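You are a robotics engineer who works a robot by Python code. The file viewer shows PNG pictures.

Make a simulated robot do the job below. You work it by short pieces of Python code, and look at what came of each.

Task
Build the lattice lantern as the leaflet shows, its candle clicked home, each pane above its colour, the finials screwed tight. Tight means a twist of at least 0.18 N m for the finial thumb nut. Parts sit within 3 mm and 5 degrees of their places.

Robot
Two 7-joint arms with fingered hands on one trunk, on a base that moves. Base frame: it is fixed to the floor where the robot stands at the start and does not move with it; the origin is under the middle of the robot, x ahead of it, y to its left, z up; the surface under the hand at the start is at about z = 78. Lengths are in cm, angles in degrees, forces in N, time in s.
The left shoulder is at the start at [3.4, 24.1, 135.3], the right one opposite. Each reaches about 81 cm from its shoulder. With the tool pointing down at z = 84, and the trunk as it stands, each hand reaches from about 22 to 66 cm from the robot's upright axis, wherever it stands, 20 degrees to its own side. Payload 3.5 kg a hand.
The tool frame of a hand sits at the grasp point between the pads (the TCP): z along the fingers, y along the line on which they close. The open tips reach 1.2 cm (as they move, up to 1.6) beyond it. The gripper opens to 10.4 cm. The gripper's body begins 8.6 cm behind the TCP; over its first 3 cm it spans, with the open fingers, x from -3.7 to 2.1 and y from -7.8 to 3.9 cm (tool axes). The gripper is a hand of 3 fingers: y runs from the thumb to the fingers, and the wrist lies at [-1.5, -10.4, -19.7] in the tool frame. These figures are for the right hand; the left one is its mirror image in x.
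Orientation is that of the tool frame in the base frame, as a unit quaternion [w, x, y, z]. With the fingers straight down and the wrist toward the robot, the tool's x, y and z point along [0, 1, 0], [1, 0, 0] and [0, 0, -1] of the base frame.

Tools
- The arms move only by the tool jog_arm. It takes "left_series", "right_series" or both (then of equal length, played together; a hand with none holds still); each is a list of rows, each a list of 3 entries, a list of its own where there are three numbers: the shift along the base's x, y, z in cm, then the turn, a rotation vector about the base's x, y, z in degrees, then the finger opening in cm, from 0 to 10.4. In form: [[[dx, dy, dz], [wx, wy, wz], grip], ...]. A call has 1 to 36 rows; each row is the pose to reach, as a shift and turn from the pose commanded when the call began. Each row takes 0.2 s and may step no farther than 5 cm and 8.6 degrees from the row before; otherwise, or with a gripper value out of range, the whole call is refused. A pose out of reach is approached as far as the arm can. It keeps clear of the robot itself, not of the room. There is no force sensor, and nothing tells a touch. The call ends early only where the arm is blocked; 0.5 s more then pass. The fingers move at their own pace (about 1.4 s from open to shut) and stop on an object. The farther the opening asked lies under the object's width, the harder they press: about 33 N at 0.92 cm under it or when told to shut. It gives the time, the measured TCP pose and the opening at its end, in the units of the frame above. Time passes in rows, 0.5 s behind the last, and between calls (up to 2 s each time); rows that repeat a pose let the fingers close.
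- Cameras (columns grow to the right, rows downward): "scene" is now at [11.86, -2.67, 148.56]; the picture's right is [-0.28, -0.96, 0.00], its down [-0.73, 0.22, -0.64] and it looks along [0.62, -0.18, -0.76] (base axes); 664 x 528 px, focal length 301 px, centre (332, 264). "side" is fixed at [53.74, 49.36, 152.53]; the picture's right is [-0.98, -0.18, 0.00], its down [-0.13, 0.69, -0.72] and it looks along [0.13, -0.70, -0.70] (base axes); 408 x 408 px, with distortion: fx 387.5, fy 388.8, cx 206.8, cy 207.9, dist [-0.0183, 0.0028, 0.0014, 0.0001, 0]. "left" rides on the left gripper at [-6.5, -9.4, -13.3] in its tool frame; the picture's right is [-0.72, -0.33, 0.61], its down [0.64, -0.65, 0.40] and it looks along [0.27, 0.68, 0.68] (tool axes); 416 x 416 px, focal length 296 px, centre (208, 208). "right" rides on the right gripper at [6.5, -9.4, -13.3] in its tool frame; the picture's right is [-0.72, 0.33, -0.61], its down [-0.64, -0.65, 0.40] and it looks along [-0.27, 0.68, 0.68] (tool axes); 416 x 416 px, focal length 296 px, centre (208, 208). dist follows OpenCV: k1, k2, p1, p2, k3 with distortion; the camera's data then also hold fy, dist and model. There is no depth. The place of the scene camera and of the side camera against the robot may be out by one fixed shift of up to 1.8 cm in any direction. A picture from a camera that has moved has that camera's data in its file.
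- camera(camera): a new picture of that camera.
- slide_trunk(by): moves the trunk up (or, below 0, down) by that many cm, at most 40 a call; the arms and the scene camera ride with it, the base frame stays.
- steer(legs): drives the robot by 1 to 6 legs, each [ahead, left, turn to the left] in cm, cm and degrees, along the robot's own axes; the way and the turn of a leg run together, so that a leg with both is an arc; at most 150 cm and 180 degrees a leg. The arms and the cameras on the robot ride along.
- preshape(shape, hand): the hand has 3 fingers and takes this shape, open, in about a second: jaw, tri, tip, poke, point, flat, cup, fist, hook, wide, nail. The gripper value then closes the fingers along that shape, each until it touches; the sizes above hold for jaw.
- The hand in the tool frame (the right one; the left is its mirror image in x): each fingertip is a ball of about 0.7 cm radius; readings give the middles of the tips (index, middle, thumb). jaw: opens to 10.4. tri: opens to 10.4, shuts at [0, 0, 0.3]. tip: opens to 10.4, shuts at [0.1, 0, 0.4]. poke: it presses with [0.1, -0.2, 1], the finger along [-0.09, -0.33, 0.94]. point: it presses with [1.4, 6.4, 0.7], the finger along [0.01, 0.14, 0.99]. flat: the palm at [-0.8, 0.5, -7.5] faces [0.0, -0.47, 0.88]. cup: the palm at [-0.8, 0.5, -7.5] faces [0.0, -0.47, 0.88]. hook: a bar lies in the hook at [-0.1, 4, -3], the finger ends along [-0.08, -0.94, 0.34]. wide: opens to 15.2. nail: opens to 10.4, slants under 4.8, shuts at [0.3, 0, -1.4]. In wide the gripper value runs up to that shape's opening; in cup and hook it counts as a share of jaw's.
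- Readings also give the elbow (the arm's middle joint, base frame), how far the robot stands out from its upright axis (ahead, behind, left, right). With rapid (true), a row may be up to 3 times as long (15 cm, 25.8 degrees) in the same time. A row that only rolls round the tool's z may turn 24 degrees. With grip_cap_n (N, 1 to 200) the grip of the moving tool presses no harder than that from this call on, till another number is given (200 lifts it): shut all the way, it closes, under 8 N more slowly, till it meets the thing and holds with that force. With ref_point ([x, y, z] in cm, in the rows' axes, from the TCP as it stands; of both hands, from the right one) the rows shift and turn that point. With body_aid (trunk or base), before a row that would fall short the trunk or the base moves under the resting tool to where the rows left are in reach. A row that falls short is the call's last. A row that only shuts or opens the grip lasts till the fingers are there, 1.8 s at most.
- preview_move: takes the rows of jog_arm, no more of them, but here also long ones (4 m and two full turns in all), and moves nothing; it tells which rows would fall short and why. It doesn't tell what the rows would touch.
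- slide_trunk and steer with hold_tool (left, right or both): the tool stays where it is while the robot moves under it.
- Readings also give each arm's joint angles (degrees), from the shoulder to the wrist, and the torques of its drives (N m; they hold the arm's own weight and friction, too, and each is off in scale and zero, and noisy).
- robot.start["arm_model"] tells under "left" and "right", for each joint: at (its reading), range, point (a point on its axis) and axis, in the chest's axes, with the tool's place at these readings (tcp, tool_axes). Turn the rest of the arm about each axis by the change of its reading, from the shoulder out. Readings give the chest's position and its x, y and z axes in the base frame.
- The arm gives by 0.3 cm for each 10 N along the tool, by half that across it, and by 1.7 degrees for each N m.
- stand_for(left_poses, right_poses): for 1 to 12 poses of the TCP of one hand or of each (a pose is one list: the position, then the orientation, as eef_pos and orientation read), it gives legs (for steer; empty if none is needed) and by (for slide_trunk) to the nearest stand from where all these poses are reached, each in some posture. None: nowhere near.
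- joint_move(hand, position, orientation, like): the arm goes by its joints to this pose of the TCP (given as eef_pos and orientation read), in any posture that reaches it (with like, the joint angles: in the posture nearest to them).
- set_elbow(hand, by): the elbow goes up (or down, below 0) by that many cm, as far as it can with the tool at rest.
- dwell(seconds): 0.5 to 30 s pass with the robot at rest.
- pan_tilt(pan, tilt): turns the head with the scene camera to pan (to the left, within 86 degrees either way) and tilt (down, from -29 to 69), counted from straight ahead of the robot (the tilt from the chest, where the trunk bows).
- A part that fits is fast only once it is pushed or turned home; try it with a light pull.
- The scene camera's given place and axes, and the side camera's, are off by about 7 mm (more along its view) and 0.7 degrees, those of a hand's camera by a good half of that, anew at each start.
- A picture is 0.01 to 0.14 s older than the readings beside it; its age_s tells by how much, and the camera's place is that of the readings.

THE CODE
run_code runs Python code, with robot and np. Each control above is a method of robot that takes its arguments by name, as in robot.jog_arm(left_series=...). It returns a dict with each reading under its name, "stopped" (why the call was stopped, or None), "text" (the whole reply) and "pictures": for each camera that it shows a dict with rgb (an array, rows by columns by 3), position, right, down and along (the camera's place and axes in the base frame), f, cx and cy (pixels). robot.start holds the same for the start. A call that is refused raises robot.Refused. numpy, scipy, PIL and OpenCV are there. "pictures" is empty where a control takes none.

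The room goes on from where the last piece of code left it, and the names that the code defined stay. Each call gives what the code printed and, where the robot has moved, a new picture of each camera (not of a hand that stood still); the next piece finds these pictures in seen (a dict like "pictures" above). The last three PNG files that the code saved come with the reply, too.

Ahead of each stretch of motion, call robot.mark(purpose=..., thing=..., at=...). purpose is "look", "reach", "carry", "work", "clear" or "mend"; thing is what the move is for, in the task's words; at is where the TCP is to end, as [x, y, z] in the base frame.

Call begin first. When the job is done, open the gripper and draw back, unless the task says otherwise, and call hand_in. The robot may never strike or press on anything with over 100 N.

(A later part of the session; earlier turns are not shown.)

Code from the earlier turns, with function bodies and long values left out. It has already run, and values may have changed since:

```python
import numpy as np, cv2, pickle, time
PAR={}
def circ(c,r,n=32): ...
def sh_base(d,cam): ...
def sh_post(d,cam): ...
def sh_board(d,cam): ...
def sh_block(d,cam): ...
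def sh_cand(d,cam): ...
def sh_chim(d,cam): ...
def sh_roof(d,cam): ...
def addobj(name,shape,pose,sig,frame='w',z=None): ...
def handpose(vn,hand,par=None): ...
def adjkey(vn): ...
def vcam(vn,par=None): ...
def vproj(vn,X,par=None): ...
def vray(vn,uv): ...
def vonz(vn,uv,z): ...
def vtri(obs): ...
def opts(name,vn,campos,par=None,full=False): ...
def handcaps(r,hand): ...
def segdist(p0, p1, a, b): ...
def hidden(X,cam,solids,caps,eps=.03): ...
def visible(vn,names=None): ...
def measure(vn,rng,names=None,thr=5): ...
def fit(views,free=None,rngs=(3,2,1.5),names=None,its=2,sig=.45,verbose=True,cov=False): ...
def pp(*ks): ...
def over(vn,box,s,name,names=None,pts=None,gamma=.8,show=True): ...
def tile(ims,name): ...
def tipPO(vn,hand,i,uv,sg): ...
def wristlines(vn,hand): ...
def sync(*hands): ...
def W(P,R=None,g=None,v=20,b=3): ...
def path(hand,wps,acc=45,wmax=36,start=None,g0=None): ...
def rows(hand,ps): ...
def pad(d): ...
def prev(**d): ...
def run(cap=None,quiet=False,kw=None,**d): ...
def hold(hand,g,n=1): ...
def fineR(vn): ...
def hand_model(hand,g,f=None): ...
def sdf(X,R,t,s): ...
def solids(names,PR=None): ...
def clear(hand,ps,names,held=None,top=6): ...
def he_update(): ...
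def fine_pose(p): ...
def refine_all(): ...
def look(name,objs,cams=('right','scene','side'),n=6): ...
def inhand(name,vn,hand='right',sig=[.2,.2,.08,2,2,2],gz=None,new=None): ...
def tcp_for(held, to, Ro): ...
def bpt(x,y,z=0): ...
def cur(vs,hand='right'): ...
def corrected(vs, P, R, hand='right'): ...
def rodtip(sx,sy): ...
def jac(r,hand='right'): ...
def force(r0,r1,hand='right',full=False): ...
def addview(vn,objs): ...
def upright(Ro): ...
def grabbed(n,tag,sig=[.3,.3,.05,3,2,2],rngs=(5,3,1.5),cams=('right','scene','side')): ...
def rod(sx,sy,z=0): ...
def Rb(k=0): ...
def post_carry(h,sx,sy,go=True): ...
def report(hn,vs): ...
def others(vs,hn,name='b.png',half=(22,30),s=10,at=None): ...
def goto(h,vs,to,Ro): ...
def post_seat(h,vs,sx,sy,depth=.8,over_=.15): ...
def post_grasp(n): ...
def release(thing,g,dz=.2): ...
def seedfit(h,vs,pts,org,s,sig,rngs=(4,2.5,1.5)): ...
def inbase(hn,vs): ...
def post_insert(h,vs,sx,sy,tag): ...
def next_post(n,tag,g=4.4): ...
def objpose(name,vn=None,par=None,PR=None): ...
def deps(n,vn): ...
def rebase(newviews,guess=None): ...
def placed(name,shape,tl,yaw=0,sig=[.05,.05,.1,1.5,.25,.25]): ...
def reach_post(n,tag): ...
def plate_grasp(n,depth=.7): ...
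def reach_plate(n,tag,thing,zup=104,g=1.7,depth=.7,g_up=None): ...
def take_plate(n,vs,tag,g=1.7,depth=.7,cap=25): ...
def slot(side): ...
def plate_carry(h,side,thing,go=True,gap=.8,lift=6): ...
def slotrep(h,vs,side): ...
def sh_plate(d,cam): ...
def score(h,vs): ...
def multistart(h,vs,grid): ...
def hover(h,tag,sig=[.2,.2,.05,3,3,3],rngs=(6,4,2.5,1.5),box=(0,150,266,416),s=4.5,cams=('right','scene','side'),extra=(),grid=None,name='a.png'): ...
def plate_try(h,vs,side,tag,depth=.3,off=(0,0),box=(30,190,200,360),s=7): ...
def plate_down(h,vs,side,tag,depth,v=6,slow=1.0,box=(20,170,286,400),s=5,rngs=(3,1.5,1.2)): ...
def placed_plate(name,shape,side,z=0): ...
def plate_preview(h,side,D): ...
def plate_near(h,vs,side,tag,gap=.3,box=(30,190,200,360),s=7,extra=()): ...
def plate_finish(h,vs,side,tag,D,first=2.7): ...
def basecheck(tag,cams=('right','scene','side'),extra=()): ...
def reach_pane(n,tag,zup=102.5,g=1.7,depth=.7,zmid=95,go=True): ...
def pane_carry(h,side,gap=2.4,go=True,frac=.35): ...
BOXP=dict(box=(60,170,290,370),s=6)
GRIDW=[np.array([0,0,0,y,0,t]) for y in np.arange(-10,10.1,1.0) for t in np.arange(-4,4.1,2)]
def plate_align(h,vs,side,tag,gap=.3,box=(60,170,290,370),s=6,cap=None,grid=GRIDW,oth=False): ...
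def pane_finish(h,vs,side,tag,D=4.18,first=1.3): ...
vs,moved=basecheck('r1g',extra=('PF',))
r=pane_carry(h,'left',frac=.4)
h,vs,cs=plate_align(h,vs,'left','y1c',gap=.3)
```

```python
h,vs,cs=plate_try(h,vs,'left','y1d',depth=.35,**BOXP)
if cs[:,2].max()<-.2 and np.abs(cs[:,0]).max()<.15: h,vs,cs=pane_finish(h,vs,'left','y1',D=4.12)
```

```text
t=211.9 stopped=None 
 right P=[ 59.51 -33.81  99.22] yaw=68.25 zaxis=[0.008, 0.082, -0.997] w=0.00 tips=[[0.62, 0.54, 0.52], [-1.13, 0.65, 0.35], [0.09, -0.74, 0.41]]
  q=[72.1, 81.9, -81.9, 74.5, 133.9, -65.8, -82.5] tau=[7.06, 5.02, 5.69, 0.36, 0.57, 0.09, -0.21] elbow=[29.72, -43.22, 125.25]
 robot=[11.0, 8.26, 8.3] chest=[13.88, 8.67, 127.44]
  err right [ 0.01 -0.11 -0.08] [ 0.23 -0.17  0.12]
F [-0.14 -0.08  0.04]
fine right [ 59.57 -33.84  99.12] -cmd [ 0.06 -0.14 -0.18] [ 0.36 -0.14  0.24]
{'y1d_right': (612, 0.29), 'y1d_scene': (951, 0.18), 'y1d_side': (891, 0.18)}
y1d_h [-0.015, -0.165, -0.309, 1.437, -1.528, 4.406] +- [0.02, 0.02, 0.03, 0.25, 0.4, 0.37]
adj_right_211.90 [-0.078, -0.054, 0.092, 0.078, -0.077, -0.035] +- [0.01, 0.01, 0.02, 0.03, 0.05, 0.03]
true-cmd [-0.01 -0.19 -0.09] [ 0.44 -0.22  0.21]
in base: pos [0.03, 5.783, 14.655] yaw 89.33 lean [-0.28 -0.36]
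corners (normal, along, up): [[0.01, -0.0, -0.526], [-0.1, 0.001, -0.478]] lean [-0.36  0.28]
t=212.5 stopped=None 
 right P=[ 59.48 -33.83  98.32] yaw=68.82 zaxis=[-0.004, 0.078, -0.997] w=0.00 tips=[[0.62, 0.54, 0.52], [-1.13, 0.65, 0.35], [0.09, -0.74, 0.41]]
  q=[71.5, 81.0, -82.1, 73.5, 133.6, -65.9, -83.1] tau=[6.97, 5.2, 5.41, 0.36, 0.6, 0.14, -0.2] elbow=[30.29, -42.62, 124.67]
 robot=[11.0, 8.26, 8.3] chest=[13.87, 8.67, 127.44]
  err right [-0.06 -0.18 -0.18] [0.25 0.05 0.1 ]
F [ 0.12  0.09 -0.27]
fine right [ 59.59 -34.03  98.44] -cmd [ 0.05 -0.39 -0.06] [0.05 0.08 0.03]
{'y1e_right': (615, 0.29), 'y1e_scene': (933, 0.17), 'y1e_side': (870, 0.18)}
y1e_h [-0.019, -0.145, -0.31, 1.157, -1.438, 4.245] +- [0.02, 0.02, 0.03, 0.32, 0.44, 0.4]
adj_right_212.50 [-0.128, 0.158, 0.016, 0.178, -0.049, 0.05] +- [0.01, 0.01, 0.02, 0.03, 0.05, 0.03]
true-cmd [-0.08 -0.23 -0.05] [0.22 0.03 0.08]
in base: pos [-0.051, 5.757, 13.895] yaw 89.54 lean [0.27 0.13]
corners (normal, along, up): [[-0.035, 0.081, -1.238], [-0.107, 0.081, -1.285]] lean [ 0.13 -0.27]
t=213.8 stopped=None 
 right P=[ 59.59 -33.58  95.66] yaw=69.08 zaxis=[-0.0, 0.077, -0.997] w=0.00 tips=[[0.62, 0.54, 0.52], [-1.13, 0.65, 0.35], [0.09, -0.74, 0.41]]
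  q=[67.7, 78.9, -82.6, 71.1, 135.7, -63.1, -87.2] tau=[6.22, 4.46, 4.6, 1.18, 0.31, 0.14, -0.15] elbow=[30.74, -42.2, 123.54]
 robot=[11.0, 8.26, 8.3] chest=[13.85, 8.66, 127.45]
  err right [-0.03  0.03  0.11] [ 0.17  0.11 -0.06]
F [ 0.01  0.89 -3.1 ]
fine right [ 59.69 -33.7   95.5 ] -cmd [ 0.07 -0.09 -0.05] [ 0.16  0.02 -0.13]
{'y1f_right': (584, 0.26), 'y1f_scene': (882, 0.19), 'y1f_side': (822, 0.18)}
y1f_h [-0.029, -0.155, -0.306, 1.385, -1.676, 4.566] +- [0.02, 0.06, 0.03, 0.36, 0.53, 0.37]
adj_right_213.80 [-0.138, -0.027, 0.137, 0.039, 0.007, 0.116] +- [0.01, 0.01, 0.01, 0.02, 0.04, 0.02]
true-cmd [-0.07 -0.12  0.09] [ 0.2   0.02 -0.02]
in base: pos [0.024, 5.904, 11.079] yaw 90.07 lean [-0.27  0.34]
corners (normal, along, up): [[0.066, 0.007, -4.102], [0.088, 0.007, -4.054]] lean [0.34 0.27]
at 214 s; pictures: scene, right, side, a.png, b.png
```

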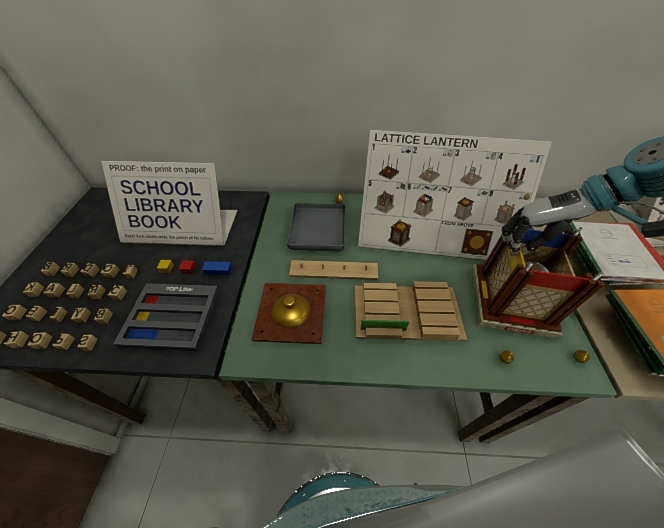

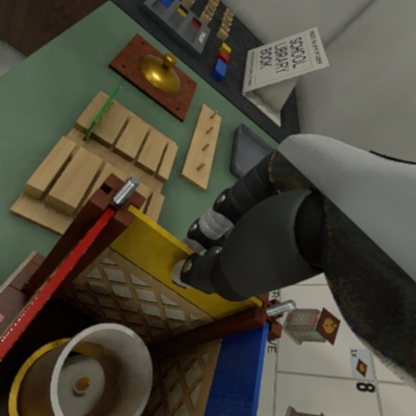

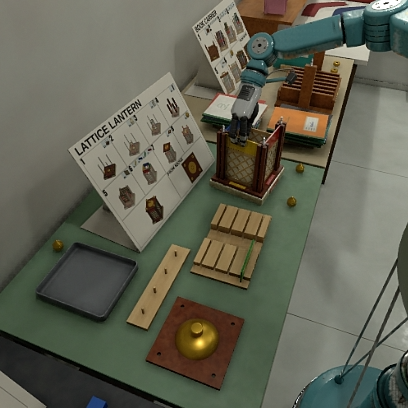

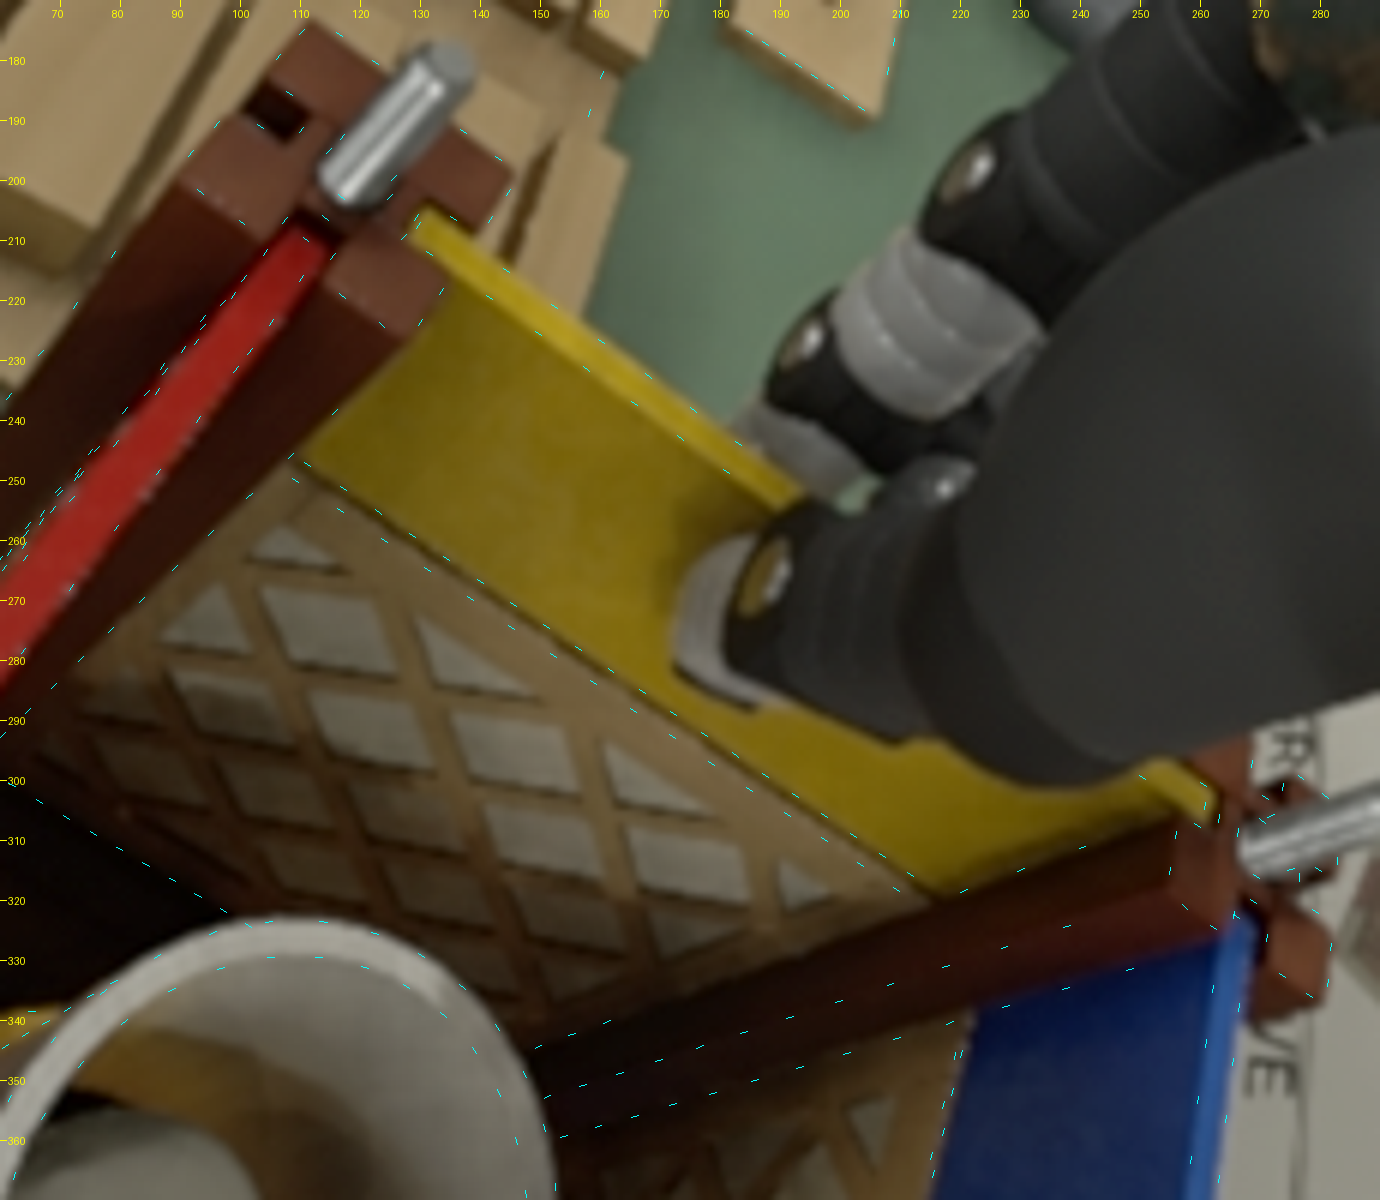

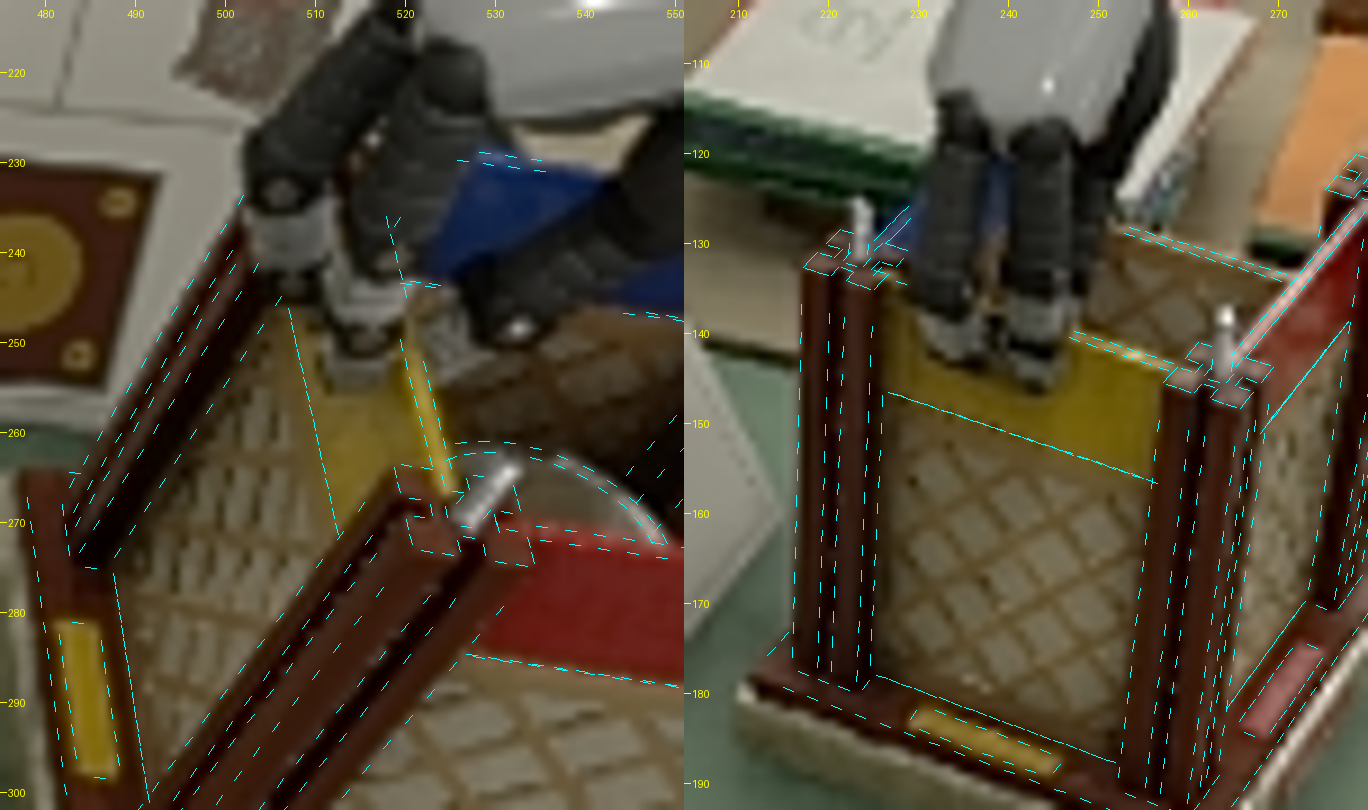

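```python
placed_plate('PL','pane','left',11.02); release('pane',1.7,dz=.05); vs,moved=basecheck('y1g',extra=('PL',))
if not moved: vs=reach_pane('pG','g1a')
```

```text
fine right [ 59.68 -33.77  95.44] -cmd [ 0.06 -0.16 -0.16] [ 0.14  0.12 -0.03]
base shift [-0.01 -0.01 -0.  ]
PL [-0.004, 5.843, 11.02, 89.967, -0.009, 0.042] +- [0.05, 0.02, 0.03, 0.32, 0.19, 0.24]
clear: [('PL', (0.32, 'thumb', 1)), ('pG', (1.25, 'thumb', 16)), ('Q_BL', (2.95, 'fing', 1)), ('LL', (3.04, 'thumb', 1)), ('blkP', (3.06, 'fing', 16)), ('Q_FL', (3.23, 'fing', 1))]
16 rows: every row is in reach
right fingertips at the last pose, as now bent (base frame): [[56.1, -6.5, 84.1], [55.8, -8.2, 84.2], [52.7, -6.5, 84.2]]
t=218.7 stopped=None 
 right P=[54.4  -6.89 84.57] yaw=-9.82 zaxis=[0.01, 0.003, -1.0] w=1.70 tips=[[0.67, 1.69, 0.41], [-1.13, 1.53, 0.32], [-0.02, -1.62, 0.3]]
  q=[52.8, 48.5, -90.2, 118.7, 11.9, -81.2, 100.5] tau=[8.15, 3.63, 4.26, 3.84, -0.76, 0.06, -0.18] elbow=[38.32, -32.78, 112.29]
 robot=[11.0, 8.26, 8.3] chest=[13.88, 8.84, 127.44]
  err right [-0.07 -0.16  0.05] [ 0.19 -0.59 -0.2 ]
fine right [54.54 -7.09 84.52] -cmd [ 0.07 -0.36 -0.  ] [ 0.14 -0.43 -0.13]
{'g1a0_right': (167, 0.2), 'g1a0_scene': (430, 0.18), 'g1a0_side': (941, 0.19)}
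pG [54.407, -6.834, 0.0, -9.496, 0.0, -0.091] +- [0.04, 0.03, 0.0, 0.27, 0.0, 0.63]
true-cmd [ 0.08 -0.23  0.02]
at 219 s; pictures: scene, right, side, a.png
```

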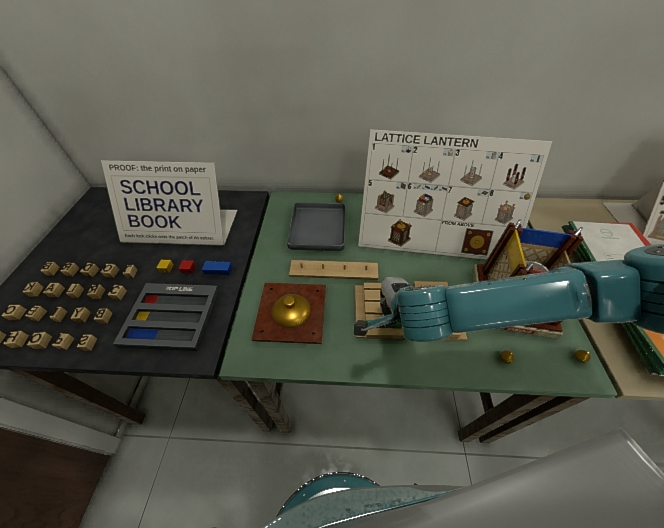

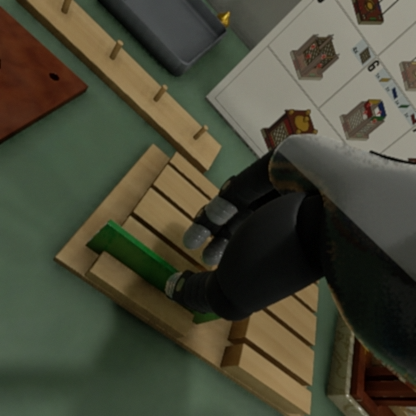

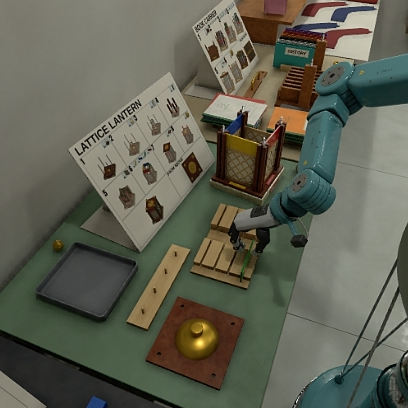

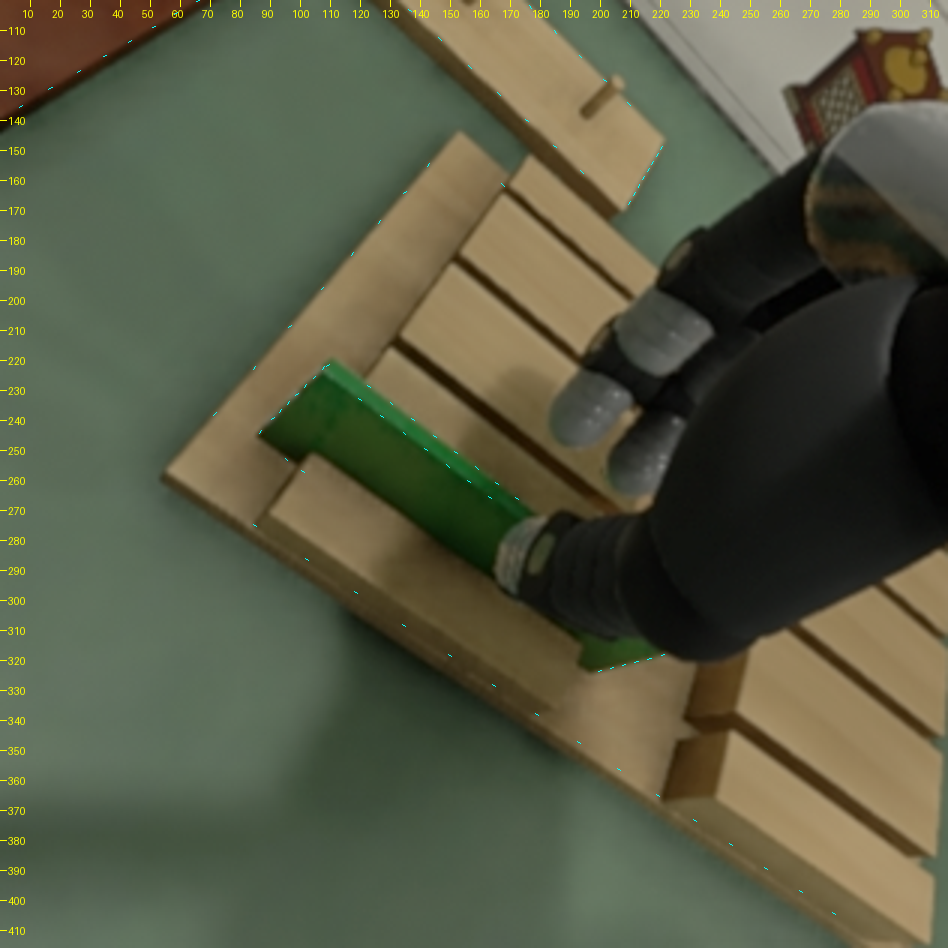

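```python
h,vs=take_plate('pG',vs,'g1a',depth=.8,cap=10); PAR[h][3:6]=[.5,0,4]
r=pane_carry(h,'right',frac=.35)
if r is not None:
    h,vs=hover(h,'g1b',sig=[.2,.2,.05,6,1.5,4],rngs=(3,2,1.5,1.2),grid=GRIDW,**BOXP)
    slotrep(h,vs,'right')
```

```text
t=221.4 stopped=None 
 right P=[54.28 -6.57 82.13] yaw=-9.57 zaxis=[-0.003, -0.003, -1.0] w=0.01 tips=[[0.58, 0.69, 0.44], [-1.15, 0.85, 0.42], [-0.04, -0.69, 0.36]]
  q=[51.7, 46.3, -92.2, 114.3, 10.4, -78.6, 101.8] tau=[8.65, 3.37, 4.17, 3.74, -0.59, -0.05, -0.17] elbow=[38.61, -32.25, 111.88]
 robot=[11.0, 8.26, 8.3] chest=[13.89, 8.66, 127.46]
  err right [-0.11 -0.08 -0.07] [ 0.01 -0.25 -0.19]
fine right [54.44 -6.69 82.17] -cmd [ 0.06 -0.2  -0.02] [ 0.03 -0.28 -0.04]
{'g1a_right': (137, 0.24), 'g1a_scene': (472, 0.19), 'g1a_side': (933, 0.18)}
pGh [0.106, -0.183, -0.284, -0.106, -0.291, 1.402] +- [0.03, 0.02, 0.04, 0.31, 0.58, 0.66]
adj_right_221.40 [-0.015, 0.054, -0.024, 0.037, 0.009, -0.027] +- [0.02, 0.02, 0.03, 0.06, 0.07, 0.06]
true-cmd [ 0.04 -0.15 -0.05]
clear: [('blkP*', (-0.68, 'held', 1)), ('rack*', (0.63, 'held', 1)), ('base*', (0.64, 'held', 16)), ('table*', (1.11, 'held', 1)), ('blkP', (1.32, 'fing', 1)), ('Q_FR*', (2.39, 'held', 16))]
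19 rows: every row is in reach
right fingertips at the last pose, as now bent (base frame): [[55.2, -44.1, 95.1], [56.8, -44.6, 95.1], [55.3, -45.6, 95.1]]
t=224.9 stopped=None 
 right P=[ 55.49 -45.03 101.91] yaw=69.72 zaxis=[0.024, 0.067, -0.997] w=0.01 tips=[[0.74, 0.74, 0.41], [-1.14, 0.71, 0.24], [0.11, -0.68, 0.32]]
  q=[73.4, 85.1, -80.7, 55.3, 136.8, -83.5, -98.6] tau=[5.8, 5.6, 5.18, 0.71, 0.45, -0.04, -0.08] elbow=[28.38, -43.38, 125.71]
 robot=[11.0, 8.26, 8.3] chest=[13.9, 8.66, 127.46]
  err right [-0.07 -0.15 -0.15] [ 0.06 -0.03 -0.15]
fine right [ 55.49 -45.1  101.84] -cmd [-0.07 -0.22 -0.22] [ 0.25 -0.06 -0.03]
{'g1b_right': (817, 0.25), 'g1b_scene': (985, 0.21), 'g1b_side': (954, 0.19)}
g1b_h [0.065, -0.149, -0.348, -0.64, -0.511, 1.97] +- [0.02, 0.02, 0.02, 0.25, 0.38, 0.45]
adj_right_224.90 [-0.072, 0.016, 0.088, 0.134, 0.046, -0.082] +- [0.01, 0.01, 0.02, 0.03, 0.05, 0.03]
true-cmd [-0.14 -0.21 -0.13] [ 0.38 -0.02 -0.11]
in base: pos [-0.074, -5.936, 17.368] yaw 88.62 lean [-0.37 -2.38]
corners (normal, along, up): [[-0.035, 0.079, 2.175], [-0.262, 0.082, 2.23]] lean [-2.39  0.36]
at 225 s; pictures: scene, right, side, a.png
```

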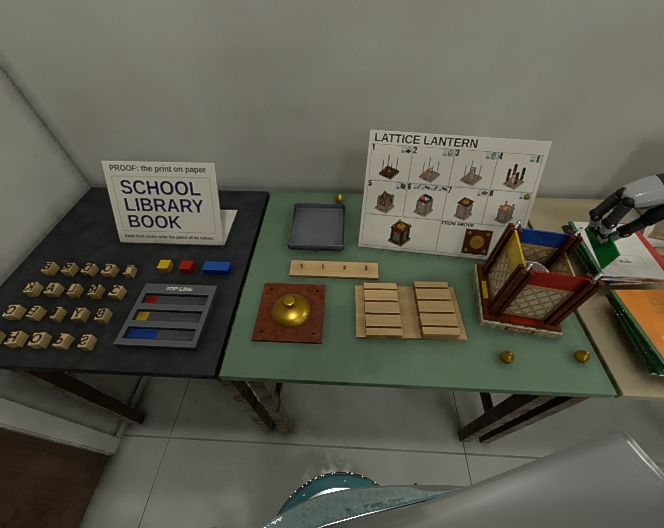

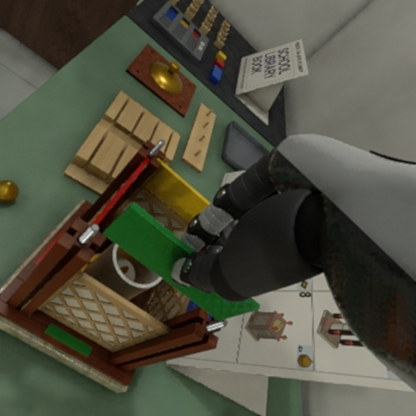

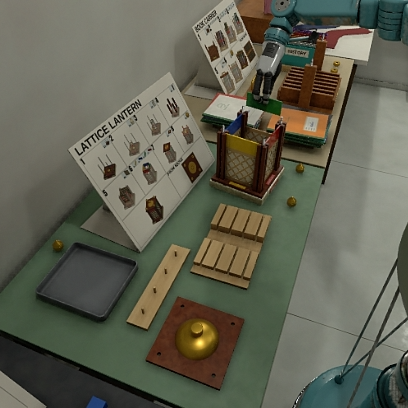

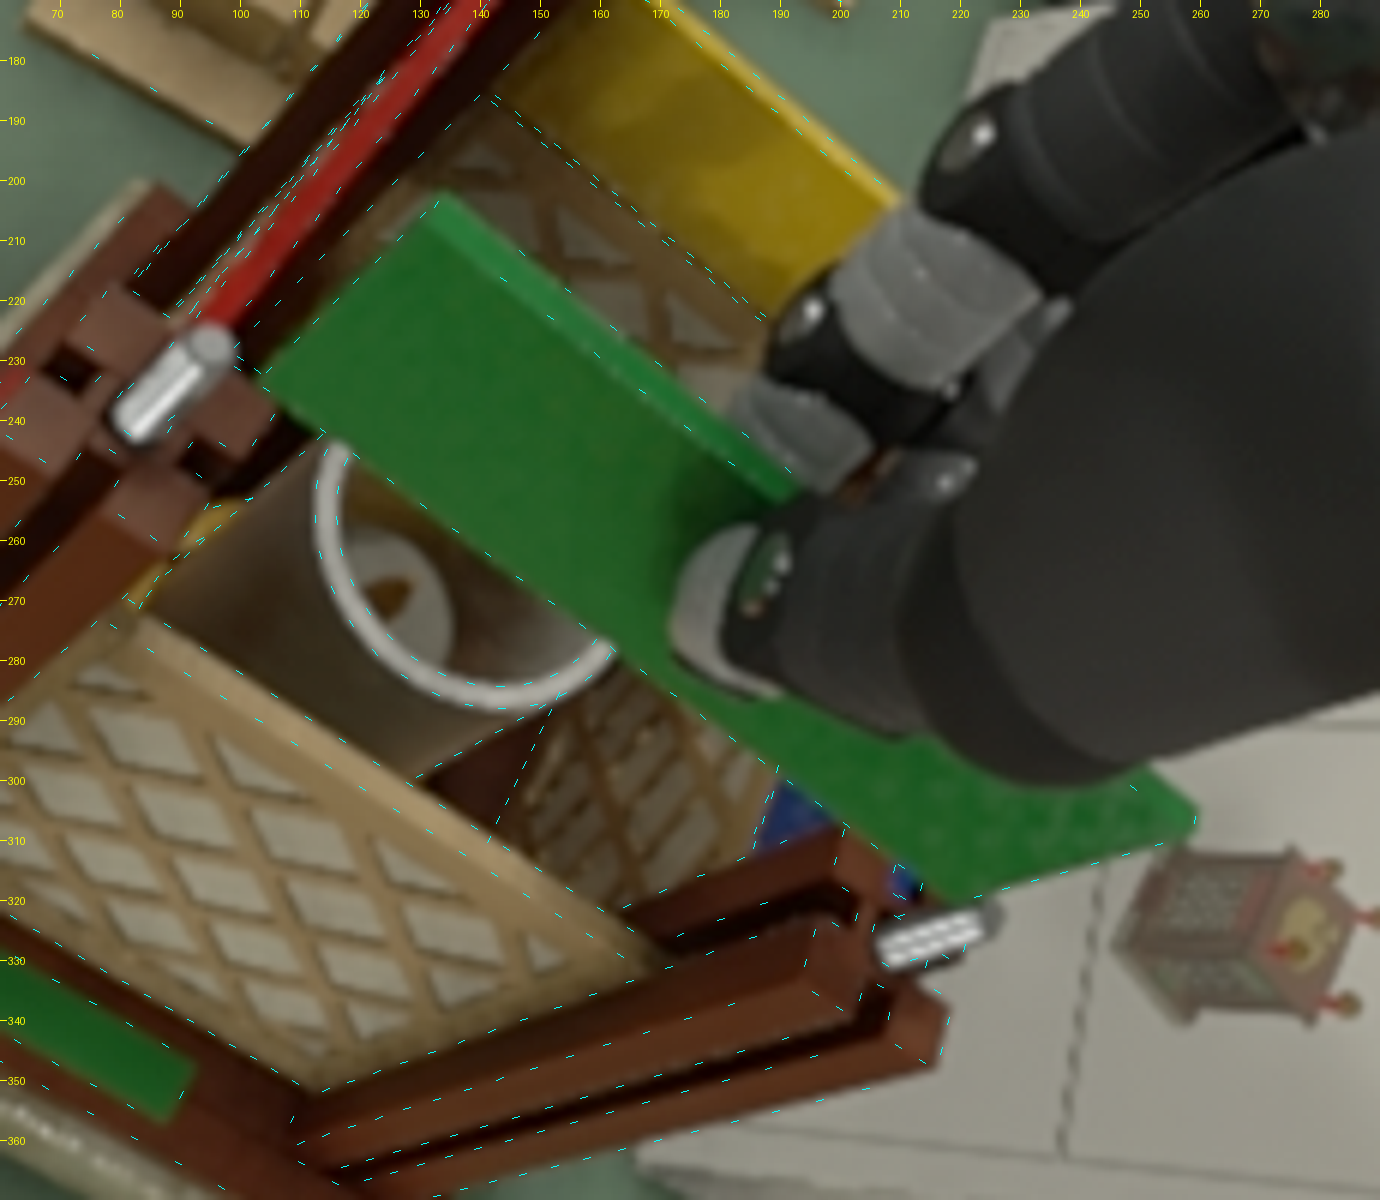

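```python
h,vs,cs=plate_align(h,vs,'right','g1c',gap=.3)
if np.abs(cs[:,:2]).max()<.16:
    h,vs,cs=plate_try(h,vs,'right','g1d',depth=.35,**BOXP)
    if cs[:,2].max()<-.2 and np.abs(cs[:,0]).max()<.15: h,vs,cs=pane_finish(h,vs,'right','g1',D=4.12)
```

```text
t=226.2 stopped=None 
 right P=[ 55.74 -44.61 100.07] yaw=70.88 zaxis=[0.004, 0.034, -0.999] w=0.01 tips=[[0.74, 0.74, 0.41], [-1.14, 0.71, 0.24], [0.11, -0.68, 0.32]]
  q=[72.0, 83.4, -81.1, 55.1, 135.2, -81.8, -99.2] tau=[5.76, 5.72, 4.7, 0.21, 0.58, -0.06, -0.22] elbow=[29.25, -43.24, 125.07]
 robot=[11.0, 8.26, 8.3] chest=[13.91, 8.66, 127.45]
  err right [-0.01  0.03 -0.1 ] [ 0.29 -0.04 -0.24]
fine right [ 55.8  -44.78  99.97] -cmd [ 0.05 -0.14 -0.2 ] [ 0.4  -0.03 -0.17]
{'g1c_right': (769, 0.28), 'g1c_scene': (963, 0.21), 'g1c_side': (948, 0.2)}
g1c_h [0.059, -0.102, -0.371, -1.208, -0.612, 1.601] +- [0.02, 0.02, 0.03, 0.26, 0.45, 0.46]
adj_right_226.20 [-0.054, 0.017, 0.161, 0.059, 0.022, 0.012] +- [0.01, 0.01, 0.02, 0.03, 0.05, 0.03]
true-cmd [-0.   -0.12 -0.04] [ 0.46 -0.01 -0.15]
in base: pos [0.066, -5.638, 15.537] yaw 89.28 lean [-0.06 -0.43]
corners (normal, along, up): [[0.203, -0.059, 0.367], [0.096, -0.058, 0.376]] lean [-0.43  0.05]
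at 226 s; pictures: scene, right, side, a.png
```

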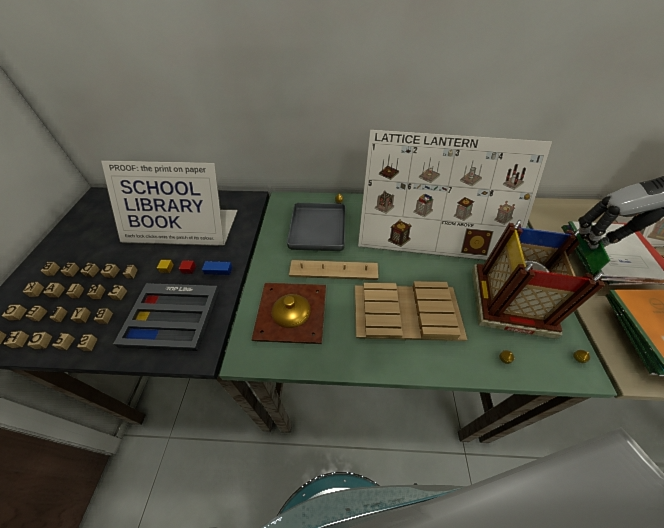

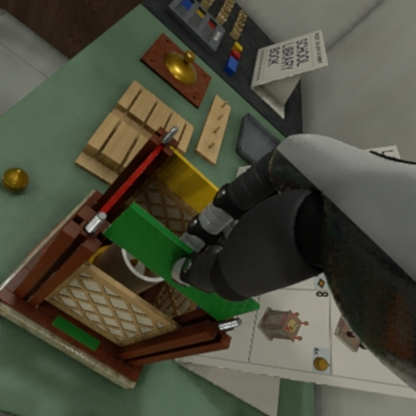

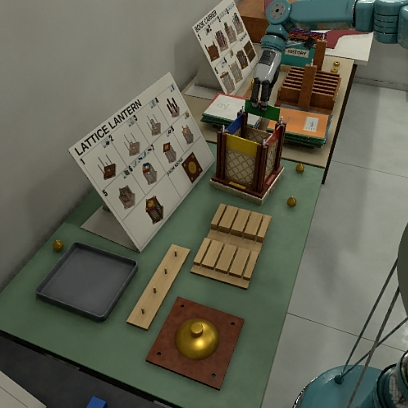

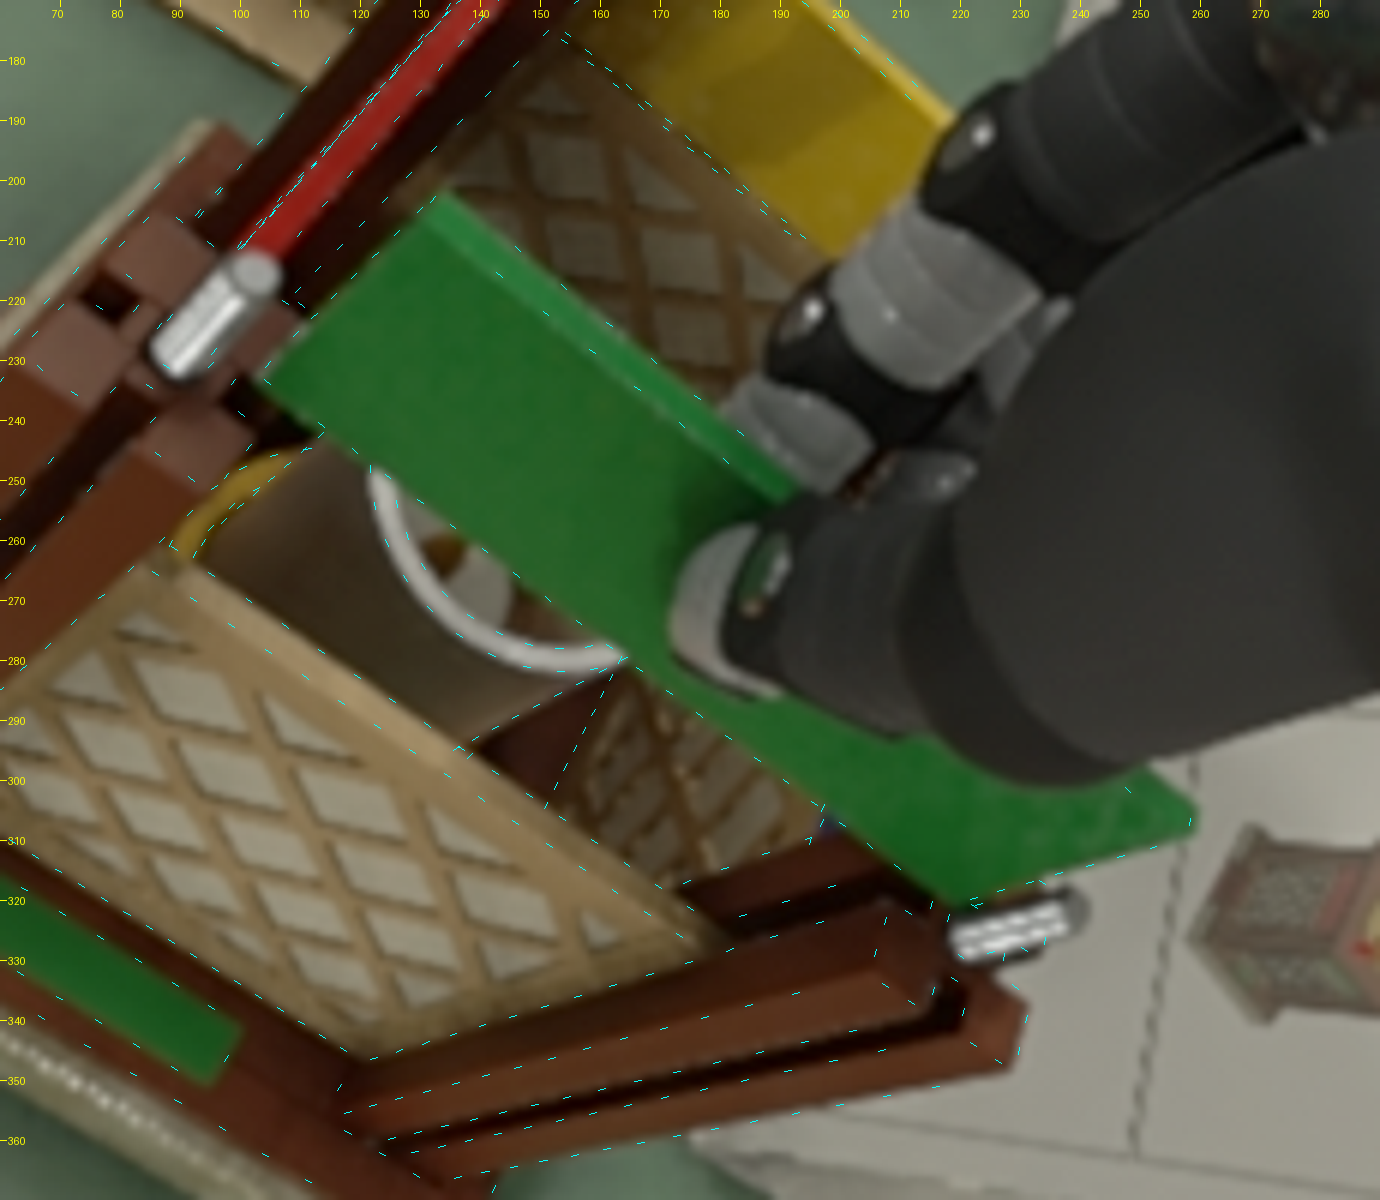

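```python
PAR[h][:]=(PAR['g1b_h']+PAR['g1c_h'])/2
h,vs,cs=plate_try(h,vs,'right','g1d',depth=.35,**BOXP)
if cs[:,2].max()<-.2 and np.abs(cs[:,0]).max()<.15: h,vs,cs=pane_finish(h,vs,'right','g1',D=4.12)
```

```text
t=227.3 stopped=None 
 right P=[ 55.53 -44.81  99.51] yaw=71.47 zaxis=[0.0, 0.026, -1.0] w=0.01 tips=[[0.74, 0.74, 0.41], [-1.14, 0.71, 0.24], [0.11, -0.68, 0.32]]
  q=[71.2, 83.2, -81.3, 54.9, 135.2, -81.4, -100.2] tau=[5.54, 5.65, 4.69, 0.28, 0.51, -0.07, -0.14] elbow=[29.11, -42.87, 125.09]
 robot=[11.0, 8.26, 8.3] chest=[13.89, 8.66, 127.46]
  err right [-0.11 -0.08  0.07] [0.09 0.05 0.02]
F [-0.19  0.04 -0.36]
fine right [ 55.61 -44.94  99.5 ] -cmd [-0.03 -0.2   0.06] [ 0.12 -0.01 -0.  ]
{'g1d_right': (742, 0.28), 'g1d_scene': (965, 0.22), 'g1d_side': (946, 0.2)}
g1d_h [0.062, -0.094, -0.405, -1.257, -0.813, 1.534] +- [0.02, 0.02, 0.03, 0.29, 0.44, 0.47]
adj_right_227.30 [-0.062, 0.041, -0.012, 0.075, 0.018, 0.029] +- [0.01, 0.01, 0.02, 0.03, 0.05, 0.03]
true-cmd [-0.09 -0.16  0.05] [0.2  0.01 0.02]
in base: pos [-0.077, -5.856, 14.858] yaw 89.72 lean [-0.32  0.  ]
corners (normal, along, up): [[-0.055, 0.083, -0.336], [-0.083, 0.084, -0.28]] lean [0.   0.32]
t=228.1 stopped=None 
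 right P=[ 55.67 -44.7   98.43] yaw=71.35 zaxis=[-0.007, 0.03, -1.0] w=0.01 tips=[[0.74, 0.74, 0.41], [-1.14, 0.71, 0.24], [0.11, -0.68, 0.32]]
  q=[69.9, 81.7, -81.6, 52.9, 135.9, -81.1, -101.3] tau=[6.47, 6.14, 5.19, 0.68, 0.4, -0.1, -0.13] elbow=[29.61, -42.81, 124.6]
 robot=[11.0, 8.26, 8.3] chest=[13.89, 8.66, 127.46]
  err right [-0.09  0.   -0.01] [ 0.17  0.18 -0.25]
F [-0.22 -0.7   1.34]
fine right [ 55.67 -44.95  98.49] -cmd [-0.09 -0.24  0.05] [ 0.08  0.15 -0.13]
{'g1e_right': (714, 0.3), 'g1e_scene': (947, 0.21), 'g1e_side': (940, 0.19)}
g1e_h [0.032, -0.1, -0.404, -1.406, -1.12, 1.348] +- [0.02, 0.03, 0.03, 0.31, 0.46, 0.45]
adj_right_228.10 [-0.031, 0.04, -0.096, 0.102, 0.011, 0.004] +- [0.01, 0.01, 0.02, 0.03, 0.05, 0.03]
true-cmd [-0.12 -0.2  -0.05] [ 0.18  0.16 -0.13]
in base: pos [0.01, -5.86, 13.768] yaw 89.58 lean [-0.17 -0.11]
corners (normal, along, up): [[-0.045, -0.003, -1.412], [-0.099, -0.003, -1.383]] lean [-0.12  0.17]
t=229.3 stopped=None 
 right P=[ 55.71 -44.75  95.59] yaw=71.91 zaxis=[-0.007, 0.03, -1.0] w=0.01 tips=[[0.43, 0.74, 0.4], [-1.14, 0.71, 0.24], [0.02, -0.74, 0.28]]
  q=[66.0, 79.2, -82.1, 49.7, 138.4, -79.3, -105.3] tau=[6.34, 7.36, 3.98, 0.33, 0.16, -0.23, -0.13] elbow=[30.99, -42.58, 123.6]
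 robot=[11.0, 8.26, 8.3] chest=[13.88, 8.68, 127.46]
  err right [-0.08 -0.12 -0.03] [ 0.23 -0.02  0.01]
F [-1.4  -1.04  0.  ]
fine right [ 55.7  -44.83  95.61] -cmd [-0.09 -0.2  -0.01] [ 0.21 -0.04 -0.04]
{'g1f_right': (641, 0.28), 'g1f_scene': (912, 0.2), 'g1f_side': (910, 0.18)}
g1f_h [0.058, -0.112, -0.366, -1.108, -1.096, 2.199] +- [0.03, 0.09, 0.03, 0.5, 0.52, 0.59]
adj_right_229.30 [-0.037, 0.077, -0.035, 0.066, -0.001, 0.12] +- [0.01, 0.01, 0.01, 0.03, 0.05, 0.02]
true-cmd [-0.13 -0.13 -0.05] [ 0.28 -0.04  0.08]
in base: pos [-0.009, -5.731, 10.986] yaw 90.40 lean [-0.15  0.69]
corners (normal, along, up): [[0.011, 0.016, -4.192], [0.102, 0.016, -4.167]] lean [0.69 0.15]
at 229 s; pictures: scene, right, side, a.png, b.png
```

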